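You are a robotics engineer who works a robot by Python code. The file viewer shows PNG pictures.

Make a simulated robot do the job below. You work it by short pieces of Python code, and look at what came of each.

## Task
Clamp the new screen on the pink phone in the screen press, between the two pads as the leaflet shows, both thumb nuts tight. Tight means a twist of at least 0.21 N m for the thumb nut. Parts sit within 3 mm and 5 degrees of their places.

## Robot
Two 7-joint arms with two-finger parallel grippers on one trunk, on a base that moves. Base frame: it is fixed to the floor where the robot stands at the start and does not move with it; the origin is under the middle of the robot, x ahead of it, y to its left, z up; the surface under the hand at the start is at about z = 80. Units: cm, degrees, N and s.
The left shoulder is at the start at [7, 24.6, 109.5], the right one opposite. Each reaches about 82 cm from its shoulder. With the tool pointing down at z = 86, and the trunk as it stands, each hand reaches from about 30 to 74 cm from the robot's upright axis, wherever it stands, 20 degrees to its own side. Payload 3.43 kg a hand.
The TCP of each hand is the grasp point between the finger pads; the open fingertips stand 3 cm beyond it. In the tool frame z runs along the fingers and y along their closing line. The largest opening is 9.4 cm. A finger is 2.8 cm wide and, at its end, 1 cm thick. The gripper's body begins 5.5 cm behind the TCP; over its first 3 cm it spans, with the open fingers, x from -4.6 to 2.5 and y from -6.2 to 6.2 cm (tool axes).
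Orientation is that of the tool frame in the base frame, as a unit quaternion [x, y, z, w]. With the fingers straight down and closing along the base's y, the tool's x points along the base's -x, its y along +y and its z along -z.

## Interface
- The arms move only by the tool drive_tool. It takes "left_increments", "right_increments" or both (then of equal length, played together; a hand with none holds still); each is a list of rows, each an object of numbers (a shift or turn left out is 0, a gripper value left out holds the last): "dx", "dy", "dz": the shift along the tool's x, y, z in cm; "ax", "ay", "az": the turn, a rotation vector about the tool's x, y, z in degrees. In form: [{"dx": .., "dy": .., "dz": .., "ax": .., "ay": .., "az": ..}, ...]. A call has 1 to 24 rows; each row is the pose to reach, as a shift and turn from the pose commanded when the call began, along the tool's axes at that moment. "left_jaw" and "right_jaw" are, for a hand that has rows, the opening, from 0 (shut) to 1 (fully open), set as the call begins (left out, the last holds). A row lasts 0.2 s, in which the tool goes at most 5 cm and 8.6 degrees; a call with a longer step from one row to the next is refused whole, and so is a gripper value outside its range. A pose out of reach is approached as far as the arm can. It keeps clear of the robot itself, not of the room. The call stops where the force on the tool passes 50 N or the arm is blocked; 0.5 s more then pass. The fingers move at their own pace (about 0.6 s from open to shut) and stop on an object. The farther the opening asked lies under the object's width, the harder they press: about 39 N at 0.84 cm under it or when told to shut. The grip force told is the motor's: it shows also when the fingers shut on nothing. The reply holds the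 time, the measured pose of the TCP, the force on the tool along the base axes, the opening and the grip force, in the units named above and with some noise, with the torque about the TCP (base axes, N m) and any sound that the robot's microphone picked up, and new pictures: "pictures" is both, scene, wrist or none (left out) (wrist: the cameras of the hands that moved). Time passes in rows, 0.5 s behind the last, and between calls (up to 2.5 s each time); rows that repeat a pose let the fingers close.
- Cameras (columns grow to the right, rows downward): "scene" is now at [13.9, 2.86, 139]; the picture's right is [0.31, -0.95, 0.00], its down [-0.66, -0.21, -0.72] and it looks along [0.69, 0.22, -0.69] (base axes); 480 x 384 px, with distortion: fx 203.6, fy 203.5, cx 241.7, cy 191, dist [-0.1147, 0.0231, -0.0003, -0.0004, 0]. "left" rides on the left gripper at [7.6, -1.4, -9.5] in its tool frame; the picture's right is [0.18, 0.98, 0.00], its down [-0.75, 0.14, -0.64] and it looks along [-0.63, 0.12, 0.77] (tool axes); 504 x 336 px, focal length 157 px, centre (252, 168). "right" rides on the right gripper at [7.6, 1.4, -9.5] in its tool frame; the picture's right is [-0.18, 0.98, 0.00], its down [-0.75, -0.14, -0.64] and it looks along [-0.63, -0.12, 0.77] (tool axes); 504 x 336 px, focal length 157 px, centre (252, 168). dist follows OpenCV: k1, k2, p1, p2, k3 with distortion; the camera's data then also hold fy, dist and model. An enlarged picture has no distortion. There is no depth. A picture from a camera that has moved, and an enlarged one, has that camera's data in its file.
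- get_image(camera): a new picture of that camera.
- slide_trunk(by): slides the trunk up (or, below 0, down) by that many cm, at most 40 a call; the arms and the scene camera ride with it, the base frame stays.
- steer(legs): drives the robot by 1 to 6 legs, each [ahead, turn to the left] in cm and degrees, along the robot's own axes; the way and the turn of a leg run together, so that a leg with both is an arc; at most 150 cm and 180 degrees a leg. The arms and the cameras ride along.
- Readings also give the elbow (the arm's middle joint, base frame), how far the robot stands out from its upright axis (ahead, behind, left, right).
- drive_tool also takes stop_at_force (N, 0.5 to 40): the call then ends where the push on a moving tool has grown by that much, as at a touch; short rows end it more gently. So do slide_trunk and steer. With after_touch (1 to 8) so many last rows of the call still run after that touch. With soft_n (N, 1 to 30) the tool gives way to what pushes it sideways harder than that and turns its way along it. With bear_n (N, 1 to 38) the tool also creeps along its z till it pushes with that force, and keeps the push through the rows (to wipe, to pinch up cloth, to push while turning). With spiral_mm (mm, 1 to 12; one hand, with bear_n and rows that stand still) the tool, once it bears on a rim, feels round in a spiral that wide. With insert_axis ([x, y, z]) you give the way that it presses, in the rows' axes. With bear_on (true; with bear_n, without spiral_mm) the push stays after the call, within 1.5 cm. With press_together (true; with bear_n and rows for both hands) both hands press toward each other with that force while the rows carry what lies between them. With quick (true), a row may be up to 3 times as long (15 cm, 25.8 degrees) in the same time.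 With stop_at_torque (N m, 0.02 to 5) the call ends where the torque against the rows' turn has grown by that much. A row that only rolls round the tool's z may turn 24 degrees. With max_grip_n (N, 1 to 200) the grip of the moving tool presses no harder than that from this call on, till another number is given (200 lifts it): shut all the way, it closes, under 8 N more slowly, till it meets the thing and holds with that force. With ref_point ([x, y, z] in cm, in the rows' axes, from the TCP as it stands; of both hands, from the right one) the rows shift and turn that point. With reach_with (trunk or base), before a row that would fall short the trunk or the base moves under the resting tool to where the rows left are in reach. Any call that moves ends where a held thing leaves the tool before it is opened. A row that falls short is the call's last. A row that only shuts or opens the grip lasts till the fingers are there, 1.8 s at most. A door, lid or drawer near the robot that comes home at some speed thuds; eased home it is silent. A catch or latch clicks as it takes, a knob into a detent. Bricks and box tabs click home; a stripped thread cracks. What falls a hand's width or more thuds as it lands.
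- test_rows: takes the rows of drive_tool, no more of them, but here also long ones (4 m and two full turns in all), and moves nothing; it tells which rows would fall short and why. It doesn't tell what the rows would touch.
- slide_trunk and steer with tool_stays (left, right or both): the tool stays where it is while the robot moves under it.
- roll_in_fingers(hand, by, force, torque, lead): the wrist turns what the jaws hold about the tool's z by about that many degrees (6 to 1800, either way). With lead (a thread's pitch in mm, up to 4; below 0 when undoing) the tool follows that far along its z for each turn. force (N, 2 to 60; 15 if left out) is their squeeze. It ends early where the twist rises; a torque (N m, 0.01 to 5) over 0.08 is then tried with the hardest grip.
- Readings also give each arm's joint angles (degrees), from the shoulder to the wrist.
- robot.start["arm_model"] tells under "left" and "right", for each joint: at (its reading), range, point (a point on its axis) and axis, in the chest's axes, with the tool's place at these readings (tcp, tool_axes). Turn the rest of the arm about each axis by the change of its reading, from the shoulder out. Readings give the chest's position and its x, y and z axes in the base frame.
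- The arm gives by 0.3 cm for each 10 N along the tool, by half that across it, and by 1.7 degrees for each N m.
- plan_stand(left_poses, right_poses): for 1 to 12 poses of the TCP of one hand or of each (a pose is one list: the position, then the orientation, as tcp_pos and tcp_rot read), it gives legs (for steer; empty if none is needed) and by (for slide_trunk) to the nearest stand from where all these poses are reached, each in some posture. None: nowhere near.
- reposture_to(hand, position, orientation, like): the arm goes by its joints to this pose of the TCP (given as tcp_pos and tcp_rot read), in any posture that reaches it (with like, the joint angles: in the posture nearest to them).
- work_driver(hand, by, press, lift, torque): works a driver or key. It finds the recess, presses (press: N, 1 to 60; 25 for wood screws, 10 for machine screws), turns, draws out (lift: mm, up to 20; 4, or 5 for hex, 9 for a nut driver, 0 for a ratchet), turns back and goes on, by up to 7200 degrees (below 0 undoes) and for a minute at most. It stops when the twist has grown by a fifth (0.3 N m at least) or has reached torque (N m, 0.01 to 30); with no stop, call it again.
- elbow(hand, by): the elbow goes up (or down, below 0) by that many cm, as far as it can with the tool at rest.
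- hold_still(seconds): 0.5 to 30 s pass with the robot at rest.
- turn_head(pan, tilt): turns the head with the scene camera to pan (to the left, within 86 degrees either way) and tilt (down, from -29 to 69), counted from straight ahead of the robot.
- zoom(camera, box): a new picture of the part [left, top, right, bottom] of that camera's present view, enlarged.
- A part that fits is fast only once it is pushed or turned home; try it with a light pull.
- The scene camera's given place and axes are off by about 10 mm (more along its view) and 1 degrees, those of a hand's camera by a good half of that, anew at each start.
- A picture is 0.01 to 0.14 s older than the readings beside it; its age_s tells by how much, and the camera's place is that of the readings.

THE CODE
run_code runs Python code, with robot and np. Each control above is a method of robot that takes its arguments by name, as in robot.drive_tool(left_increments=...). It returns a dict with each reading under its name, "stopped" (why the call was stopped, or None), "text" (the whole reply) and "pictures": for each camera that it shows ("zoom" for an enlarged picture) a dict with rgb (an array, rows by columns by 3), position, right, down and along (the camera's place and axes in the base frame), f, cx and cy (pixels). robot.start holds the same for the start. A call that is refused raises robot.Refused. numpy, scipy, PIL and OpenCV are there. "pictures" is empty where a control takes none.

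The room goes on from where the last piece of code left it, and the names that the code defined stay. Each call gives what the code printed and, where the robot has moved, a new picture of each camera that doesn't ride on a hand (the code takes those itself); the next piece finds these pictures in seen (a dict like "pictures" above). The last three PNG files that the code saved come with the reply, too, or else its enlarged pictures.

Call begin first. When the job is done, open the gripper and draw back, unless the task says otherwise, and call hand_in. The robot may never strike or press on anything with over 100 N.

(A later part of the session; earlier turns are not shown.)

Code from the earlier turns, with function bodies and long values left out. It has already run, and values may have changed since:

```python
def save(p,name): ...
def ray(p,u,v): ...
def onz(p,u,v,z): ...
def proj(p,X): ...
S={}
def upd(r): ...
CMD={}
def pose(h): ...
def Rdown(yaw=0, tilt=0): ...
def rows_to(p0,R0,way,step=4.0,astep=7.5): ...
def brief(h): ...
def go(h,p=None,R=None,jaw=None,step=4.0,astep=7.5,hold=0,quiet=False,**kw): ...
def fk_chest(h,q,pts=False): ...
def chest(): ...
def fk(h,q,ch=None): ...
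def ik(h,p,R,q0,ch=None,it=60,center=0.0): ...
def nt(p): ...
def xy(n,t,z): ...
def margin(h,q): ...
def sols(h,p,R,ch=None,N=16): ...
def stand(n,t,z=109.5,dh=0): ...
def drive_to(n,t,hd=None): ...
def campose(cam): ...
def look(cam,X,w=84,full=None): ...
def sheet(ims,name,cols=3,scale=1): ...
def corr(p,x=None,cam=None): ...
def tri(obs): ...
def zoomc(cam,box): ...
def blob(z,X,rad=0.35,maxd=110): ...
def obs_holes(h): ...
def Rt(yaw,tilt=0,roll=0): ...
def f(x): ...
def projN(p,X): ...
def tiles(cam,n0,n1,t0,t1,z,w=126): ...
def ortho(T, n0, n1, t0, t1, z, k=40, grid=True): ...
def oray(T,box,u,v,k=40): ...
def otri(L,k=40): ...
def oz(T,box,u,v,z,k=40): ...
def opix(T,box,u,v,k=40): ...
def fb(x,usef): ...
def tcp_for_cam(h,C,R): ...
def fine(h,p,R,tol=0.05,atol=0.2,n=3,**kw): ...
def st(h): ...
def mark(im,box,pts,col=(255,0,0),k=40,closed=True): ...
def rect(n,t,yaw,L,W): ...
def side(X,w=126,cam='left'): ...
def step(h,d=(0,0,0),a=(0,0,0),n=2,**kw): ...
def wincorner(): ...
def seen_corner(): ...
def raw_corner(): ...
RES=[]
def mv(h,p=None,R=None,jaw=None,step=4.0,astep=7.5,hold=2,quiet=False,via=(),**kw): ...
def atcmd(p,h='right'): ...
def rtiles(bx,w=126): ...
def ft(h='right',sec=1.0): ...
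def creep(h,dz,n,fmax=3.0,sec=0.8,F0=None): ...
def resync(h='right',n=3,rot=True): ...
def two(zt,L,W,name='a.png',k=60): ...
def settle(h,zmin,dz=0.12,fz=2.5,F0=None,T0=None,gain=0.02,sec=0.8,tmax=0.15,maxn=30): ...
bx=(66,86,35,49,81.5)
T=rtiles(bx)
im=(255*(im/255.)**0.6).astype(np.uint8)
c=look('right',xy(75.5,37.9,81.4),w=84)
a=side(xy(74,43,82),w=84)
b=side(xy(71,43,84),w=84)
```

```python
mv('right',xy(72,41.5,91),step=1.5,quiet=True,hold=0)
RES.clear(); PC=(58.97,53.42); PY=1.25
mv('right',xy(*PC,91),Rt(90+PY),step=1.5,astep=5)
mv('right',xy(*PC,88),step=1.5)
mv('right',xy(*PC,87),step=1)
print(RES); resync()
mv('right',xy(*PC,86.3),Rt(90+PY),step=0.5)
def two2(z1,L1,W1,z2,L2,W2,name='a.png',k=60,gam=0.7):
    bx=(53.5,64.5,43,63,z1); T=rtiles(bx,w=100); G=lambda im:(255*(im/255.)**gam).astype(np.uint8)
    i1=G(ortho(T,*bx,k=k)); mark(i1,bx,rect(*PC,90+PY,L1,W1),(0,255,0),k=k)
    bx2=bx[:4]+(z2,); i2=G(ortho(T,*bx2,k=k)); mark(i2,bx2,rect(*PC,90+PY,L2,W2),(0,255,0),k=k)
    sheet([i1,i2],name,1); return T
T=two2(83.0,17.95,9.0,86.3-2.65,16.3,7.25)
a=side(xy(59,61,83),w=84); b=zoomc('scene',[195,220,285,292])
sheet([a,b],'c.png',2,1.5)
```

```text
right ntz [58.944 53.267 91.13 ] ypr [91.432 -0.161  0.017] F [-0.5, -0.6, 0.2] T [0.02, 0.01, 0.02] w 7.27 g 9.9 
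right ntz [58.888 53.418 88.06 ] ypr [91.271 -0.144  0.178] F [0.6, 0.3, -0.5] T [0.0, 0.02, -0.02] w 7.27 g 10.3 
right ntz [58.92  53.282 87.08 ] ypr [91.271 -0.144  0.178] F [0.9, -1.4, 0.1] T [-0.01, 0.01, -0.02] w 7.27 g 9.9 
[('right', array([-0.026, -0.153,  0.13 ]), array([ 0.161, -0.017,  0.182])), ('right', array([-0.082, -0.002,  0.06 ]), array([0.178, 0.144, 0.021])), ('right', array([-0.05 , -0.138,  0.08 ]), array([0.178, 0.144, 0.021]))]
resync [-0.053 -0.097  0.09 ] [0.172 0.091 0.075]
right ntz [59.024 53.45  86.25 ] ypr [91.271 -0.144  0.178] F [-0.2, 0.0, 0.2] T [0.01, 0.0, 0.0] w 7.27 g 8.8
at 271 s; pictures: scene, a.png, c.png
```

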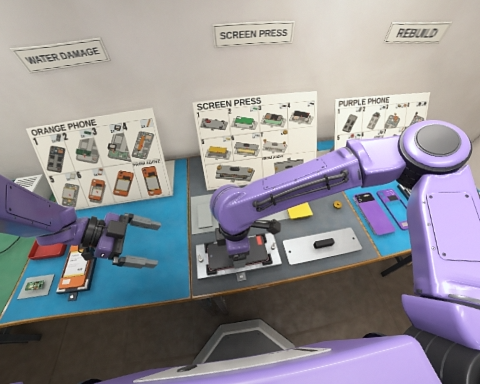

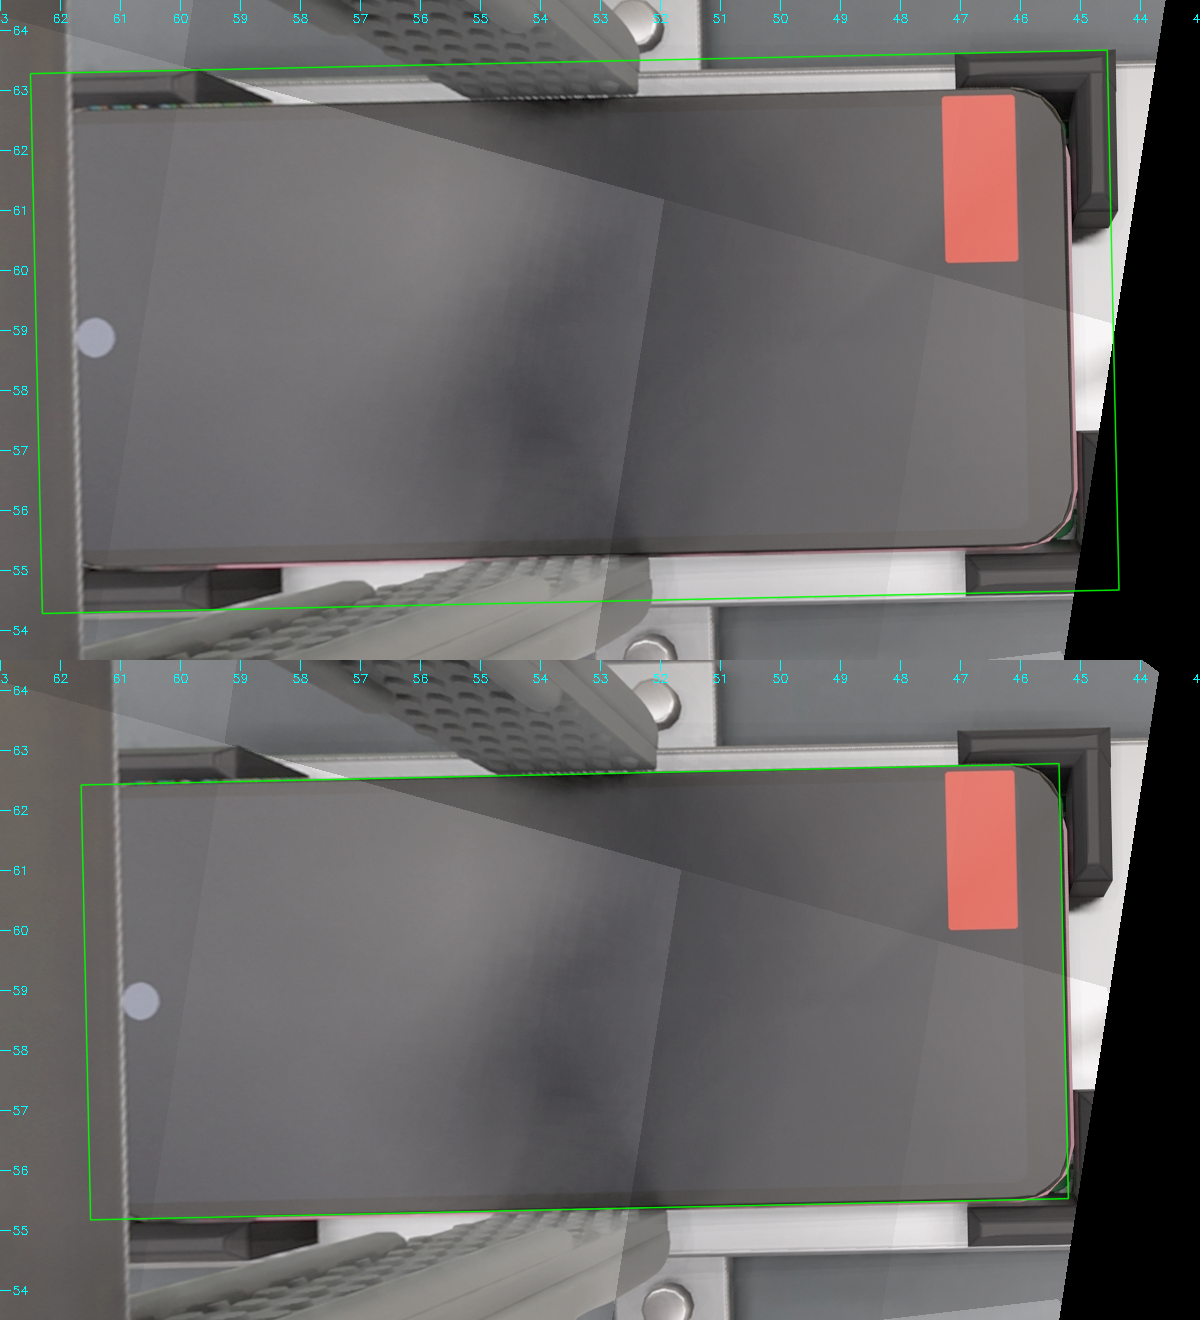

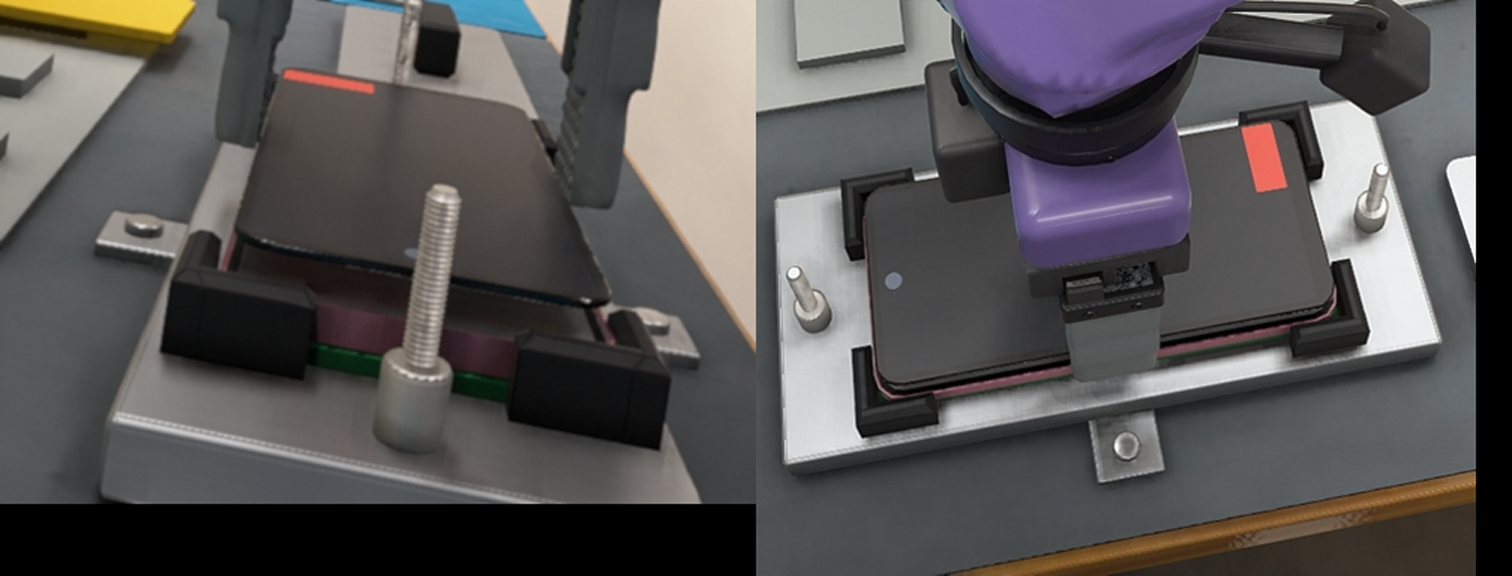

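```python
PC=(58.95,53.43)
mv('right',xy(*PC,86.0),step=0.3)
settle('right',85.3,dz=0.08,fz=1.3,sec=1.0,tmax=0.07)
zc_=CMD['right'][0][2]
T=two2(82.65,16.65,7.62,zc_-2.65,16.3,7.25)
a=side(xy(59,61,83),w=84); b=zoomc('scene',[195,220,285,292])
sheet([a,b],'c.png',2,1.5)
```

```text
right ntz [58.942 53.452 86.02 ] ypr [91.271 -0.144  0.178] F [0.3, -0.1, -0.2] T [-0.02, 0.01, 0.0] w 7.27 g 9.0 
cmd [58.95 53.43 85.92] read z 85.98 F [-0.8  0.9  0.2] T [ 0.01 -0.03 -0.05]
cmd [58.95 53.43 85.84] read z 85.81 F [0.3 0.3 1.1] T [ 0.    0.   -0.03]
cmd [58.95 53.43 85.76] read z 85.81 F [-0.   0.6  0.8] T [ 0.02 -0.03 -0.06]
cmd [58.95 53.43 85.68] read z 85.65 F [0.1 0.3 0. ] T [-0.01  0.01 -0.03]
cmd [58.95 53.43 85.6 ] read z 85.57 F [0.7 1.6 1.6] T [-0.06 -0.05 -0.05]
at 281 s; pictures: scene, a.png, c.png
```

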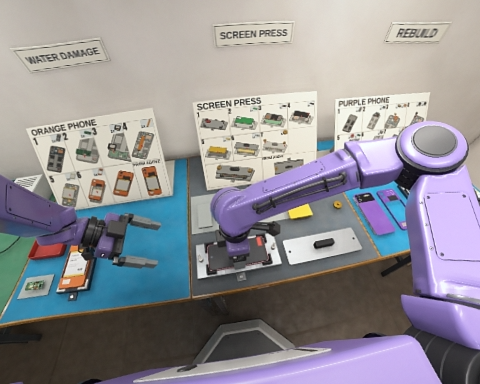

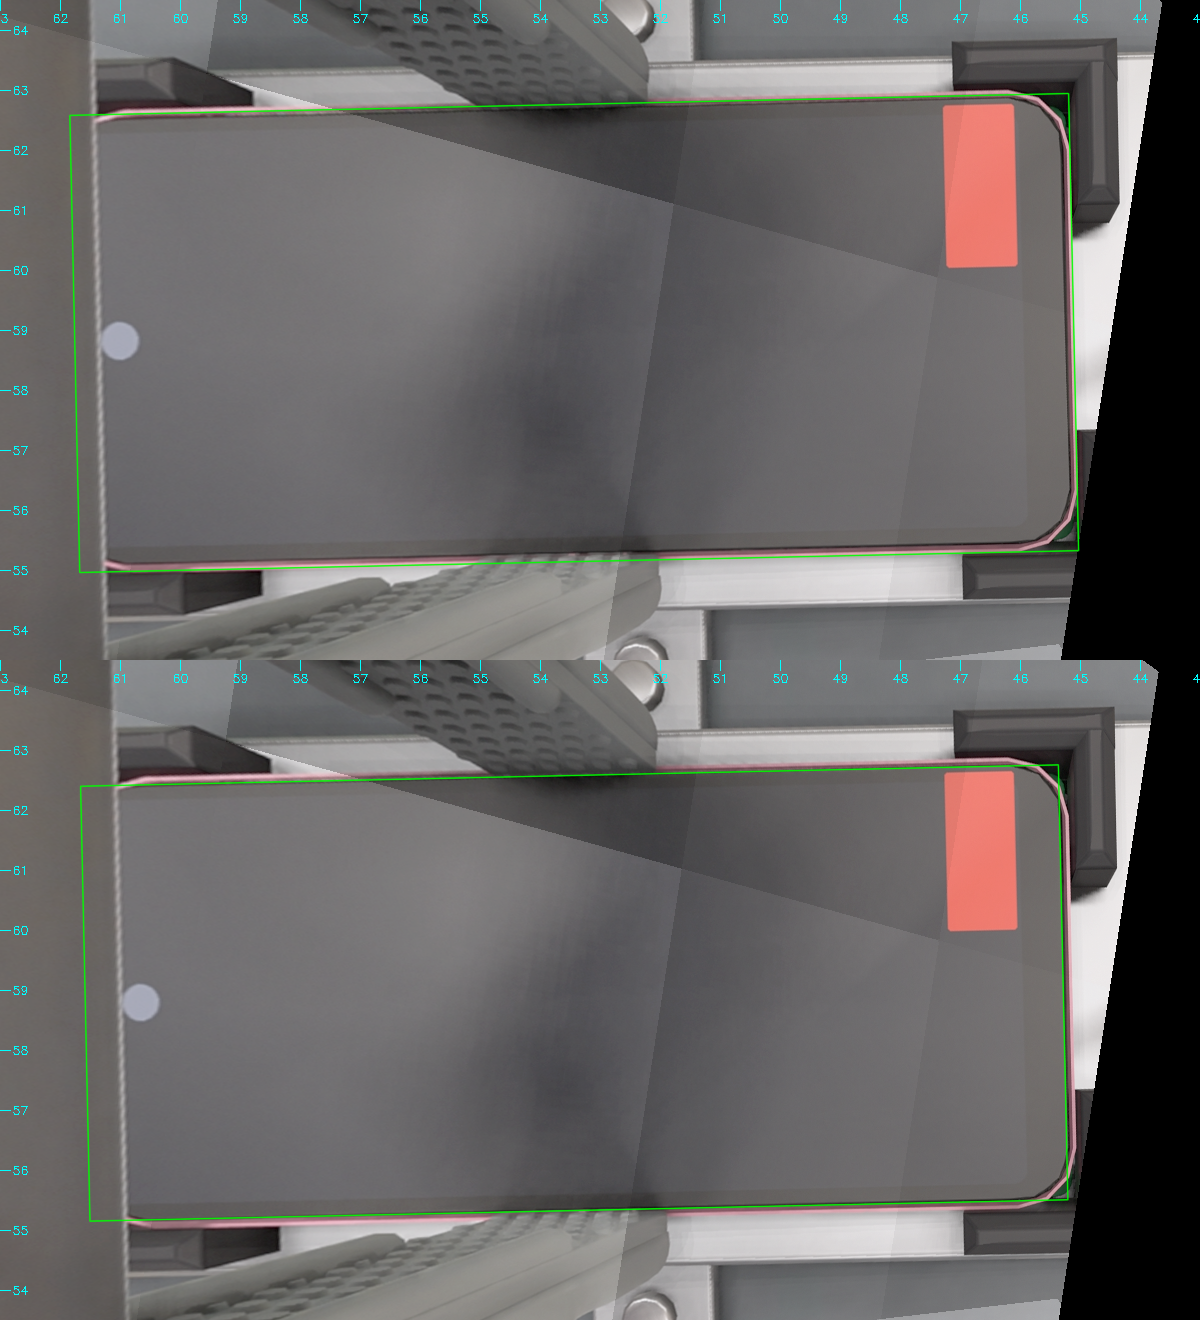

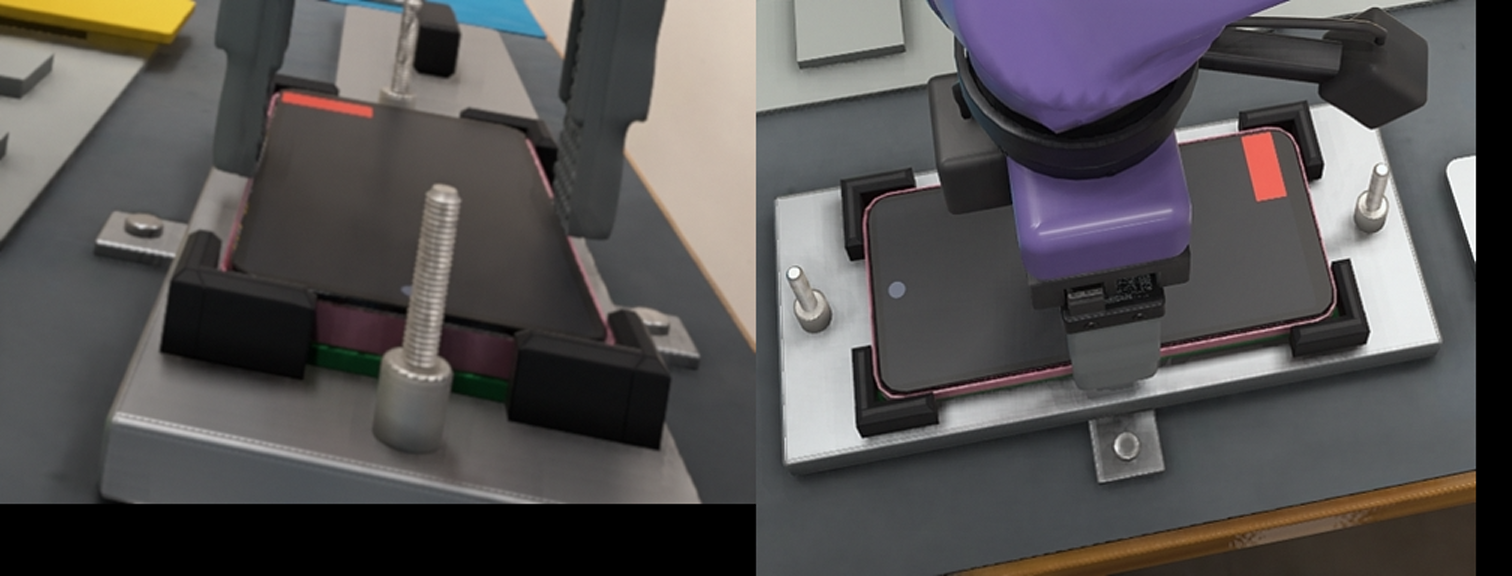

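```python
creep('right',-0.05,3,2.5)
mv('right',jaw=0.9,hold=4)
RES.clear()
mv('right',xy(*PC,87.5),step=1)
mv('right',xy(59,51,90),step=2)
BPz=(52,66,40,67,82.7); TSC=tiles('right',*BPz,w=84); im=ortho(TSC,*BPz,k=55); im=(255*(im/255.)**0.7).astype(np.uint8); save(im,'a.png')
a=side(xy(59,61,83),w=84); b=zoomc('scene',[195,220,285,292])
sheet([a,b],'c.png',2,1.5); print(RES)
```

```text
cmd z 85.55 read z 85.57 F [ 1.06 -0.16  1.8 ] T [-0.047 -0.062  0.01 ]
cmd z 85.50 read z 85.57 F [ 0.14 -0.58  3.1 ] T [-0.047 -0.062  0.   ]
right ntz [59.05  53.385 85.35 ] ypr [91.343 -0.161  0.017] F [-0.5, 0.6, 0.7] T [-0.02, 0.02, -0.03] w 8.44 g 0.2 
right ntz [58.892 53.399 87.45 ] ypr [91.343 -0.161  0.017] F [0.4, 0.0, 0.1] T [0.04, -0.02, -0.01] w 8.44 g 0.1 
right ntz [58.932 50.953 89.94 ] ypr [91.343 -0.161  0.017] F [0.4, 0.0, -0.2] T [0.02, 0.0, 0.01] w 8.44 g 0.1 
[('right', array([-0.058, -0.031, -0.05 ]), array([ 0.161, -0.017,  0.093])), ('right', array([-0.068, -0.047, -0.06 ]), array([ 0.161, -0.017,  0.093]))]
at 287 s; pictures: scene, a.png, c.png
```

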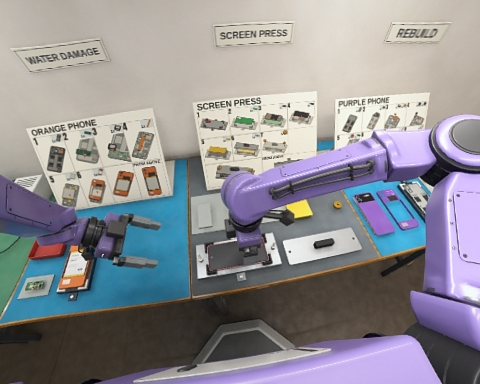

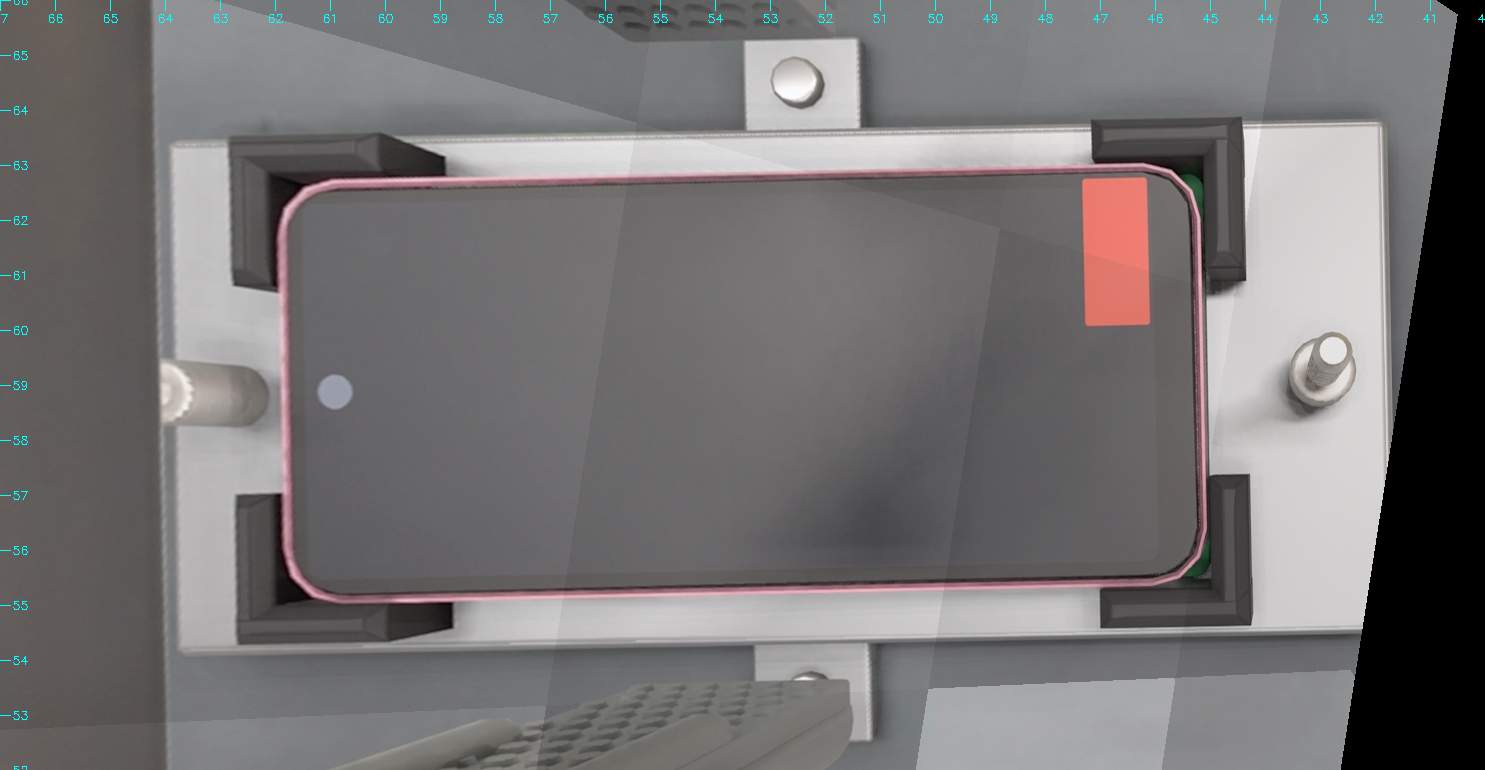

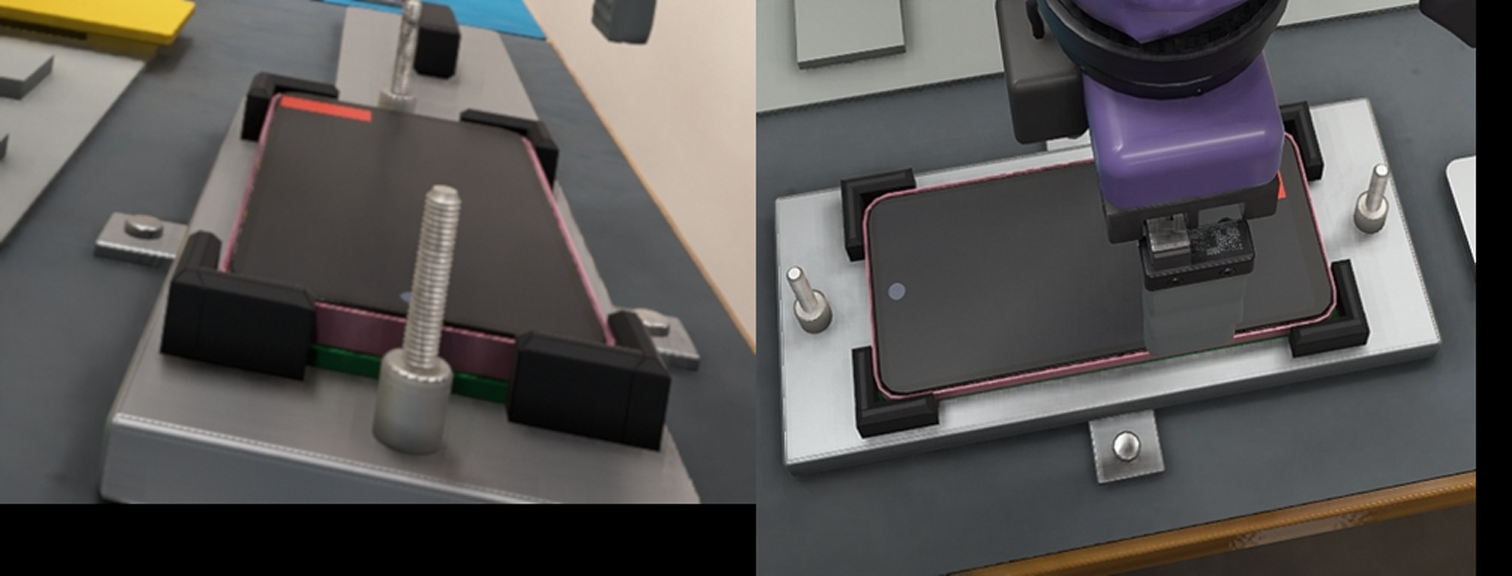

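```python
mv('right',xy(60,49,92),quiet=True,hold=0)
mv('right',xy(68,36,92),Rt(1.3),jaw=0.96,quiet=True,hold=0)
RES.clear()
mv('right',xy(76.13,31.37,90),Rt(1.3),quiet=True,hold=1)
mv('right',xy(76.13,31.37,87.5),Rt(1.3),step=1.5,quiet=True)
mv('right',xy(76.13,31.37,86),Rt(1.3),step=1.5)
print(RES); resync()
mv('right',xy(76.13,31.37,85.4),Rt(1.3),step=1.5)
bx=(66,86,24,38,81.8); T=rtiles(bx); im=ortho(T,*bx,k=50); mark(im,bx,rect(76.13,31.37,1.3,16.6,7.6),k=50); save(im,'a.png')
```

```text
right ntz [76.363 31.376 85.92 ] ypr [1.608 0.251 0.205] F [0.3, 0.0, -0.7] T [-0.01, 0.0, -0.01] w 9.05 g 0.0 
[('right', array([ 0.198, -0.022, -0.02 ]), array([0.252, 0.204, 0.308])), ('right', array([ 0.248, -0.144, -0.04 ]), array([0.252, 0.204, 0.308])), ('right', array([ 0.233,  0.006, -0.08 ]), array([0.252, 0.204, 0.308]))]
resync [ 0.226 -0.053 -0.047] [0.252 0.204 0.308]
right ntz [76.051 31.478 85.33 ] ypr [ 1.14  -0.114  0.012] F [-0.5, 0.0, 0.8] T [-0.02, -0.01, 0.0] w 9.05 g 0.1
at 294 s; pictures: scene, a.png
```

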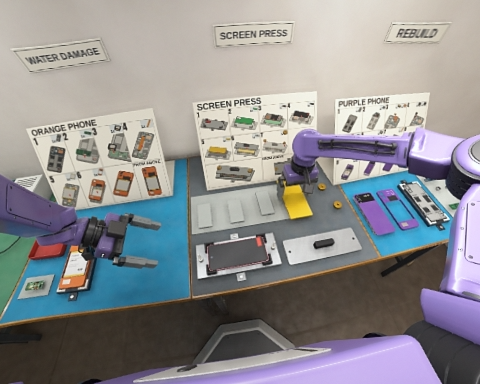

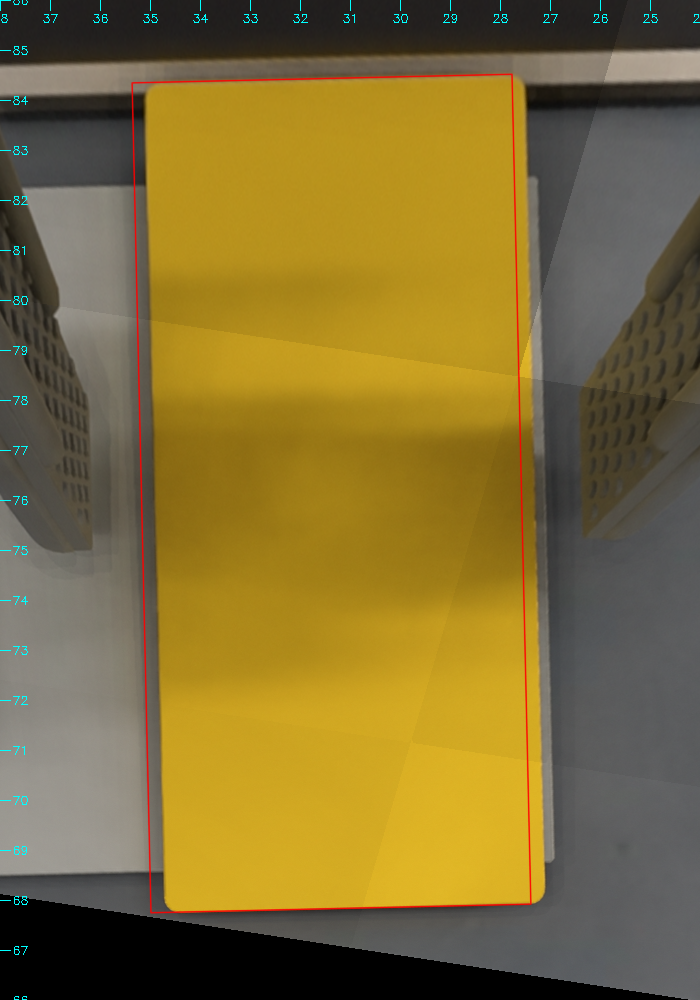

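```python
mv('right',xy(76.12,31.1,84.22),Rt(1.4),step=0.3,stop_at_force=4)
mv('right',jaw=0.5,hold=8,max_grip_n=12)
a=side(xy(74,33,81.6),w=84)
mv('right',xy(76.0,31.1,85.2),step=0.3)
b=side(xy(74,33,82.6),w=84)
sheet([a,b],'b.png',2,1.5)
if 7.3<S['right_gripper_width']<7.8:
    mv('right',xy(74,31.1,91),step=1.5,quiet=True,hold=0)
    RES.clear(); PC=(58.97,53.42); PY=1.25
    mv('right',xy(*PC,91),Rt(90+PY),step=1.8,astep=5)
    mv('right',xy(*PC,88.3),step=1.5)
    mv('right',xy(*PC,87.3),step=1)
    print(RES); resync()
    mv('right',xy(*PC,86.4),Rt(90+PY),step=0.5)
    T=two2(83.0,17.95,9.0,86.4-2.42,16.6,7.6)
    a=side(xy(59,61,83),w=84); b=zoomc('scene',[195,220,285,292])
    sheet([a,b],'c.png',2,1.5)
```

```text
right ntz [75.998 31.178 84.33 ] ypr [ 1.14  -0.114  0.012] F [-0.2, -0.2, 0.2] T [-0.01, 0.03, -0.02] w 9.05 g 0.1 
right ntz [75.967 31.181 84.3  ] ypr [ 1.14  -0.114  0.012] F [-0.1, -0.3, 0.1] T [-0.02, -0.02, 0.0] w 7.54 g 9.6 
right ntz [75.925 31.099 85.17 ] ypr [ 1.14  -0.114  0.012] F [-0.6, 0.1, 0.1] T [-0.01, 0.03, 0.01] w 7.54 g 10.0 
right ntz [58.806 53.502 90.8  ] ypr [91.182  0.127 -0.339] F [0.3, -0.6, -0.1] T [-0.02, -0.02, 0.03] w 7.54 g 10.1 
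right ntz [58.845 53.47  88.15 ] ypr [91.109  0.305 -0.195] F [0.6, -0.1, -0.7] T [0.02, 0.0, 0.02] w 7.54 g 9.6 
right ntz [58.705 53.499 87.33 ] ypr [91.181  0.378 -0.284] F [-0.3, 0.6, -0.7] T [-0.03, -0.04, -0.01] w 7.54 g 9.8 
[('right', array([-0.164,  0.082, -0.2  ]), array([-0.195, -0.306, -0.068])), ('right', array([-0.125,  0.05 , -0.15 ]), array([-0.339, -0.127, -0.14 ])), ('right', array([-0.265,  0.079,  0.03 ]), array([-0.428, -0.2  , -0.068]))]
resync [-0.185  0.07  -0.107] [-0.321 -0.211 -0.092]
right ntz [59.107 53.49  86.57 ] ypr [91.021  0.106  0.233] F [-0.8, 0.9, -0.2] T [-0.02, -0.05, -0.03] w 7.54 g 10.2
at 309 s; pictures: scene, b.png, a.png, c.png
```

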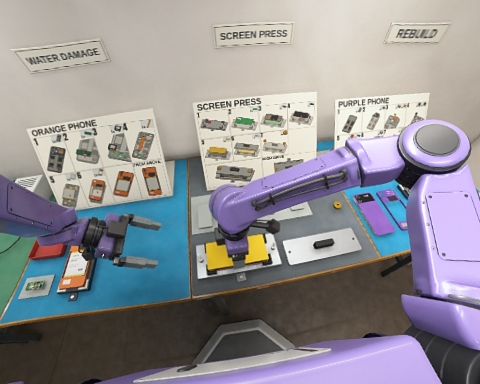

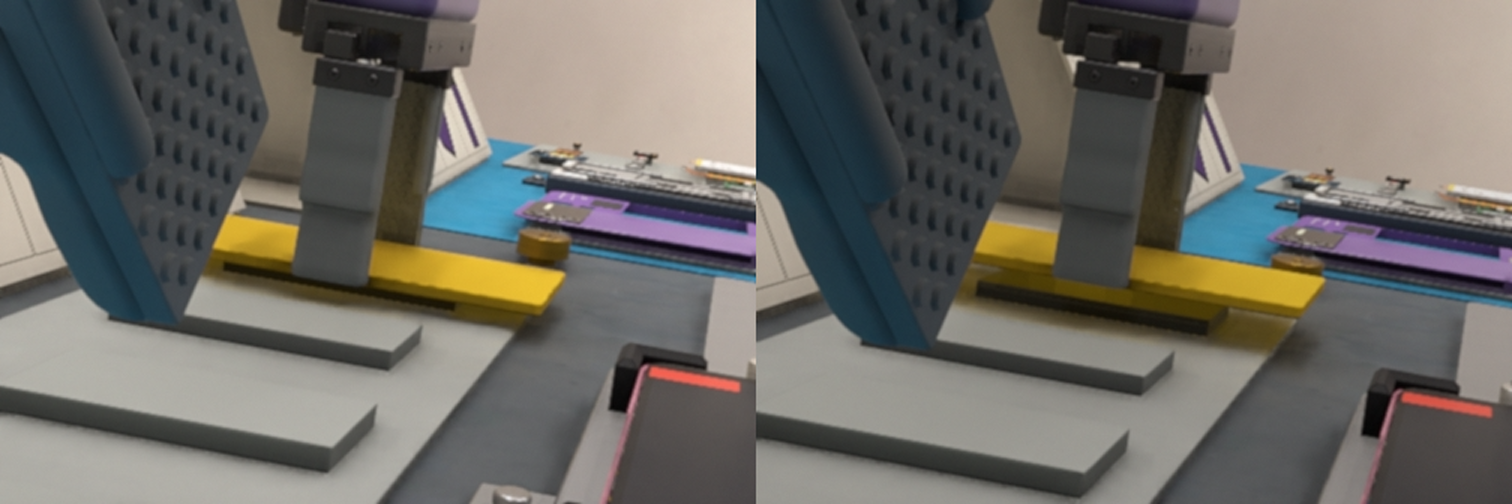

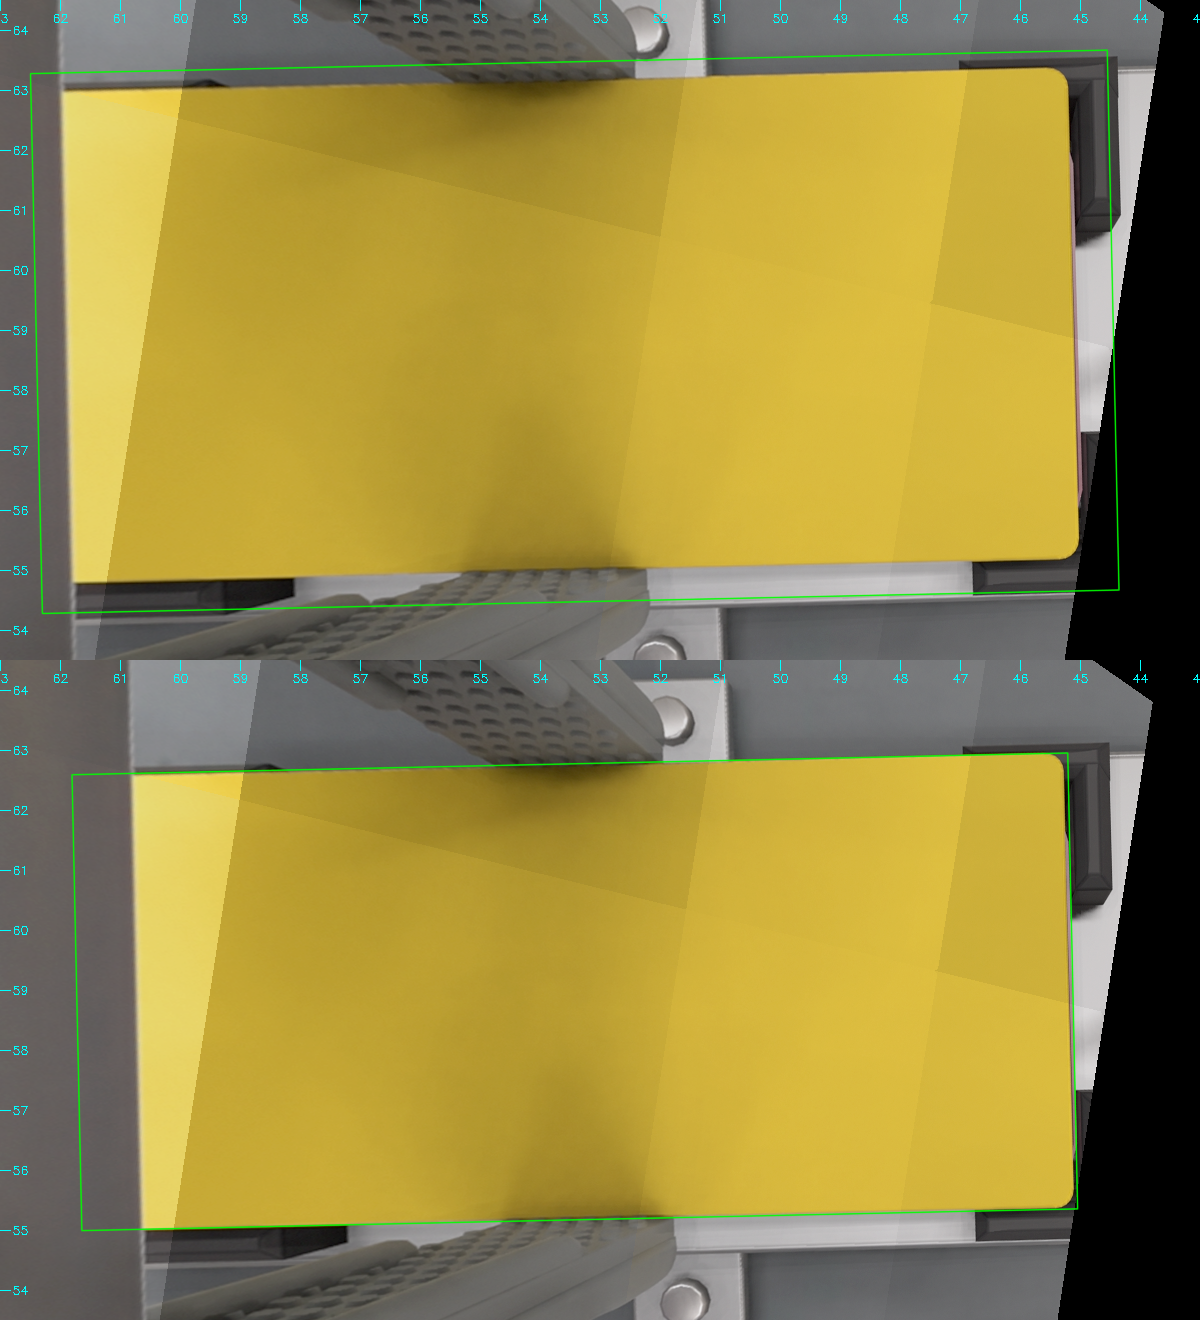

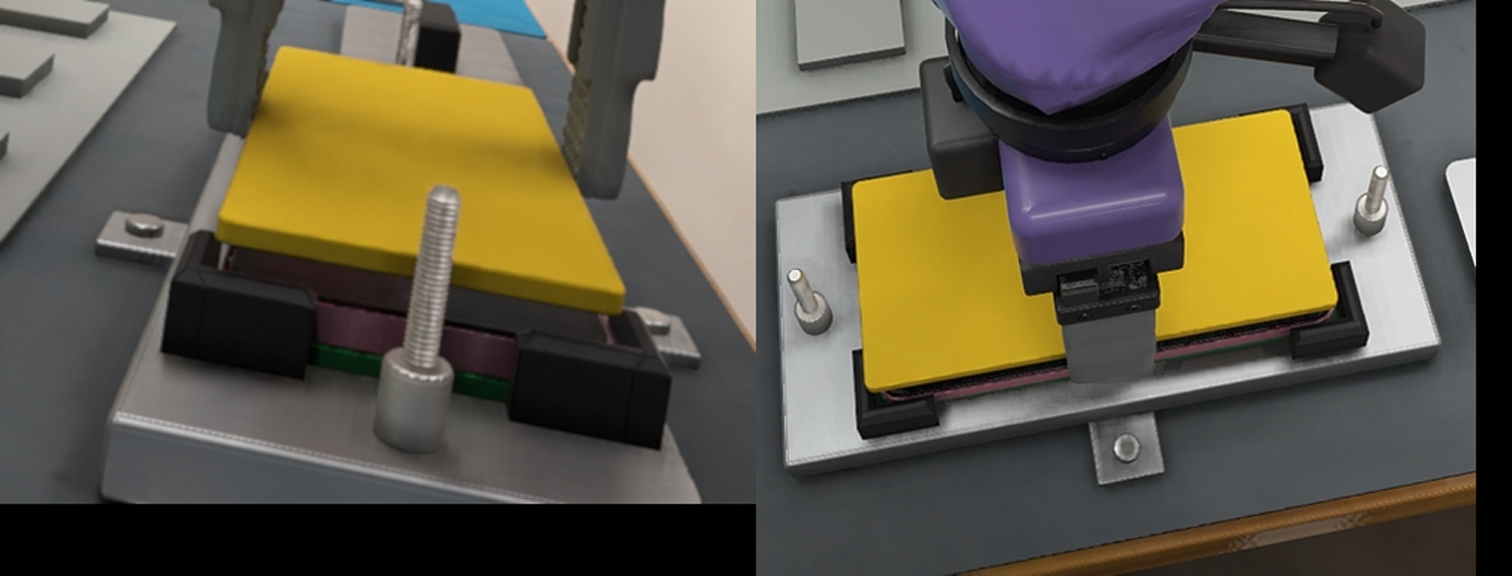

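```python
PC=(58.86,53.30); PY=1.38
mv('right',xy(*PC,86.1),Rt(90+PY),step=0.3)
settle('right',85.2,dz=0.08,fz=1.8,sec=1.0,tmax=0.1)
zc_=CMD['right'][0][2]
T=two2(83.0,17.95,9.0,zc_-2.42,16.6,7.6)
a=side(xy(59,61,83),w=84); b=zoomc('scene',[195,220,285,292])
sheet([a,b],'c.png',2,1.5)
```

```text
right ntz [58.947 53.34  86.18 ] ypr [91.021  0.106  0.233] F [-0.5, -0.2, -0.3] T [0.04, 0.01, -0.02] w 7.54 g 10.1 
cmd [58.86 53.3  86.02] read z 86.05 F [-0.2 -1.  -0.5] T [ 0.02 -0.01 -0.03]
cmd [58.86 53.3  85.94] read z 85.96 F [-0.9 -1.2  0.7] T [ 0.02  0.   -0.05]
cmd [58.86 53.28 85.86] read z 85.91 F [-0.2 -0.9  0.8] T [ 0.17 -0.02 -0.05]
at 316 s; pictures: scene, a.png, c.png
```

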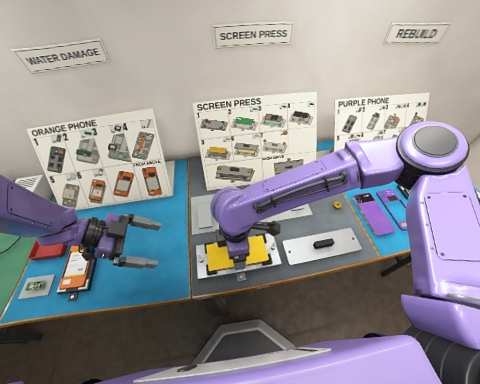

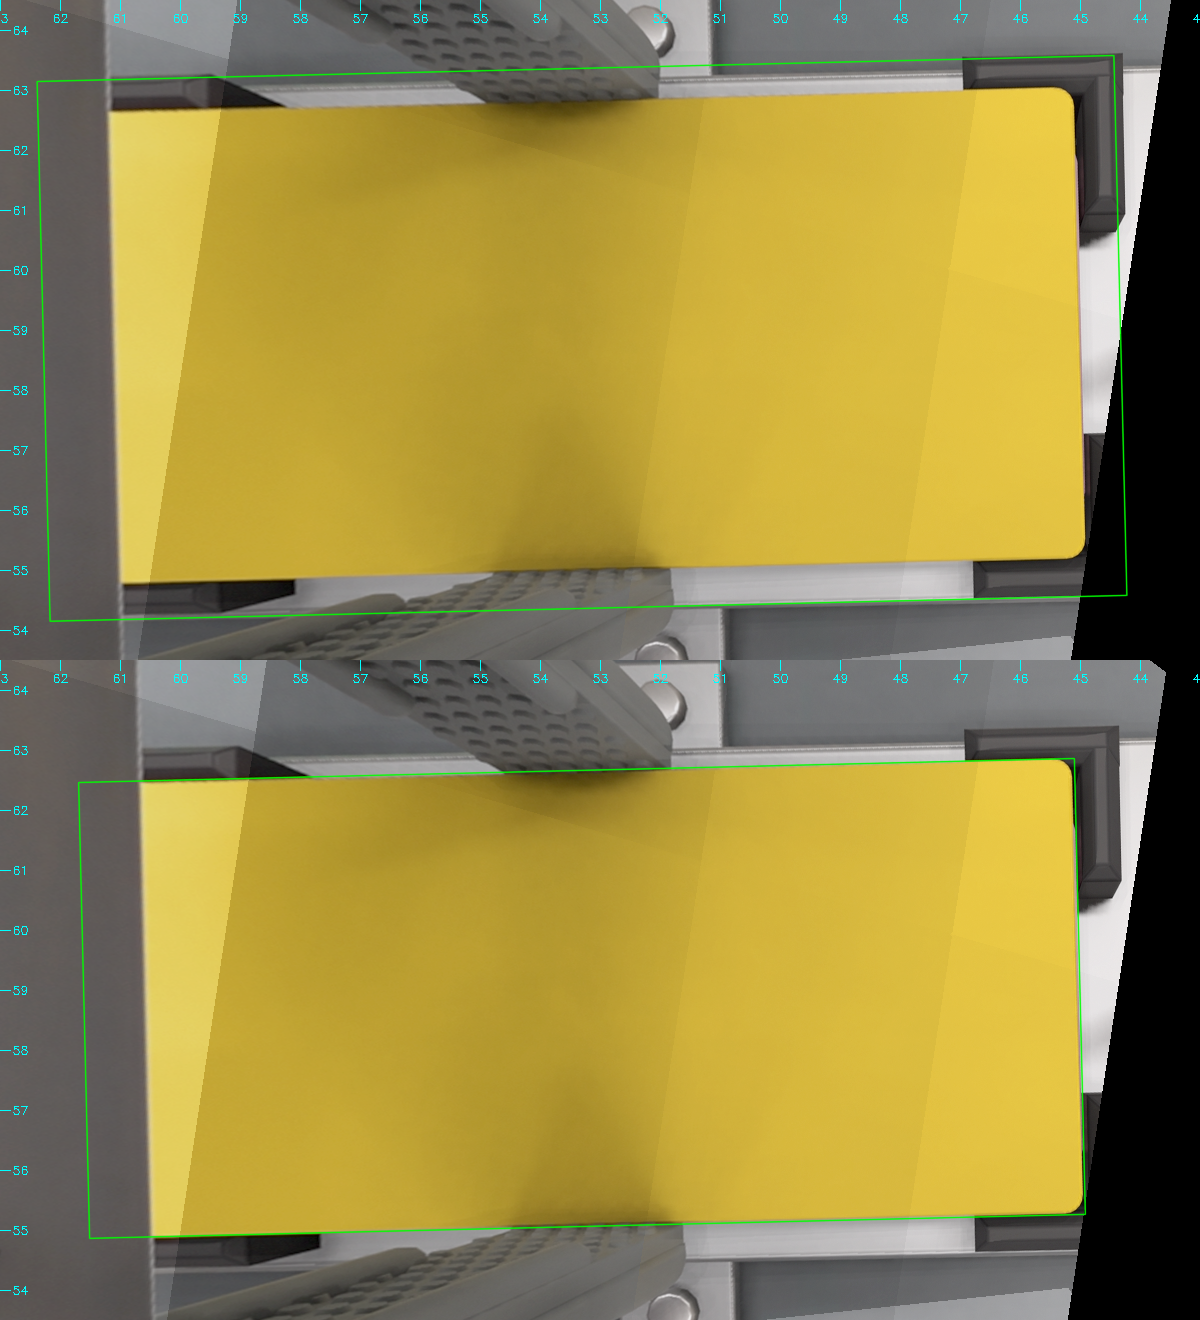

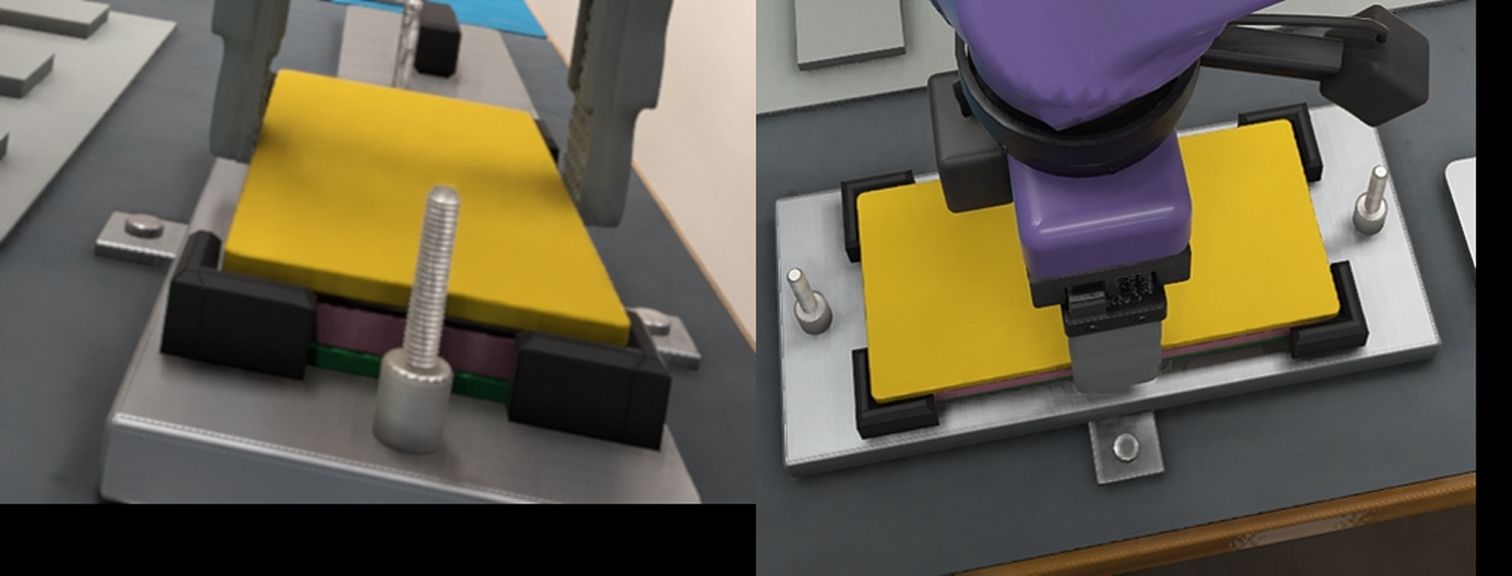

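```python
PC=(58.87,53.20)
mv('right',xy(*PC,85.95),step=0.3)
settle('right',85.2,dz=0.07,fz=2.2,sec=1.0,tmax=0.16)
a=side(xy(59,61,83),w=84); b=zoomc('scene',[195,220,285,292])
sheet([a,b],'c.png',2,1.5)
```

```text
right ntz [58.978 53.296 85.9  ] ypr [91.432  0.017  0.161] F [-0.4, 0.7, -0.6] T [-0.01, 0.02, -0.02] w 7.54 g 9.8 
cmd [58.87 53.2  85.88] read z 85.86 F [0.5 0.4 0.6] T [ 0.04  0.01 -0.03]
cmd [58.87 53.2  85.81] read z 85.86 F [-1.   0.5  0.6] T [ 0.05  0.04 -0.03]
cmd [58.85 53.2  85.74] read z 85.78 F [2.5 1.5 3.1] T [ 0.18  0.06 -0.09]
at 323 s; pictures: scene, c.png
```

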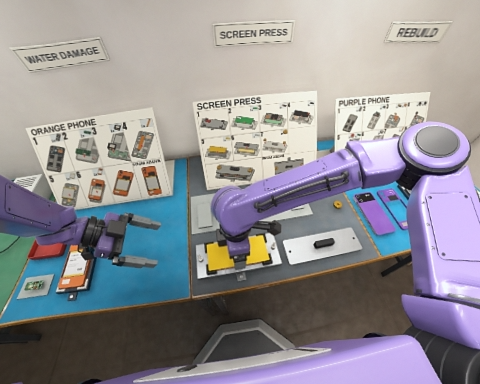

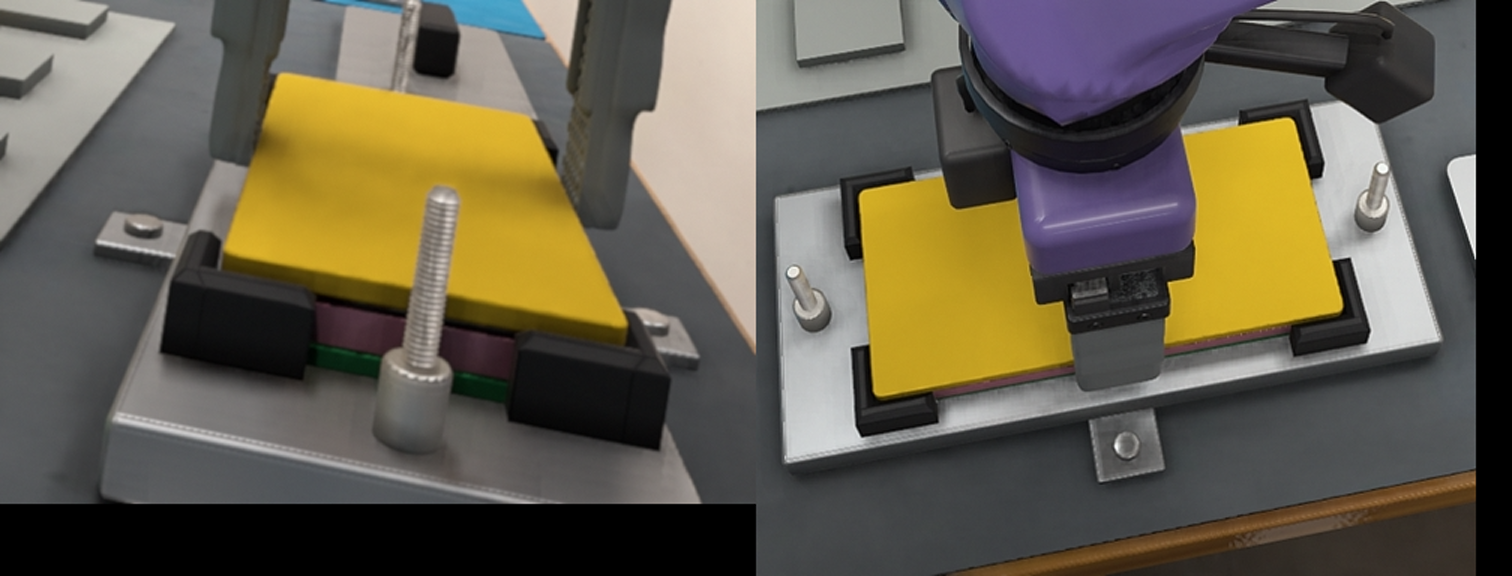

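```python
PC=(58.93,53.22); PY=1.25
mv('right',xy(*PC,85.88),Rt(90+PY),step=0.3)
settle('right',85.2,dz=0.06,fz=2.5,sec=1.0,tmax=0.2)
a=side(xy(59,61,83),w=84); b=zoomc('scene',[195,220,285,292])
sheet([a,b],'c.png',2,1.5)
```

```text
right ntz [58.904 53.35  85.8  ] ypr [91.343 -0.306  0.195] F [1.0, -0.1, 2.6] T [0.09, 0.0, -0.09] w 7.54 g 10.2 
cmd [58.93 53.22 85.82] read z 85.80 F [-1.5  0.3 -0.2] T [-0.06 -0.02  0.05]
cmd [58.9  53.22 85.8 ] read z 85.87 F [-0.8  0.1 -0.3] T [-0.07 -0.01  0.04]
cmd [58.9  53.22 85.74] read z 85.87 F [-0.8 -0.1 -0.3] T [-0.04  0.04  0.06]
cmd [58.9  53.22 85.68] read z 85.72 F [-0.3  0.7  0.7] T [-0.15 -0.05  0.08]
cmd [58.9  53.22 85.62] read z 85.72 F [-1.5  0.3  2.7] T [-0.12 -0.03  0.08]
at 332 s; pictures: scene, c.png
```

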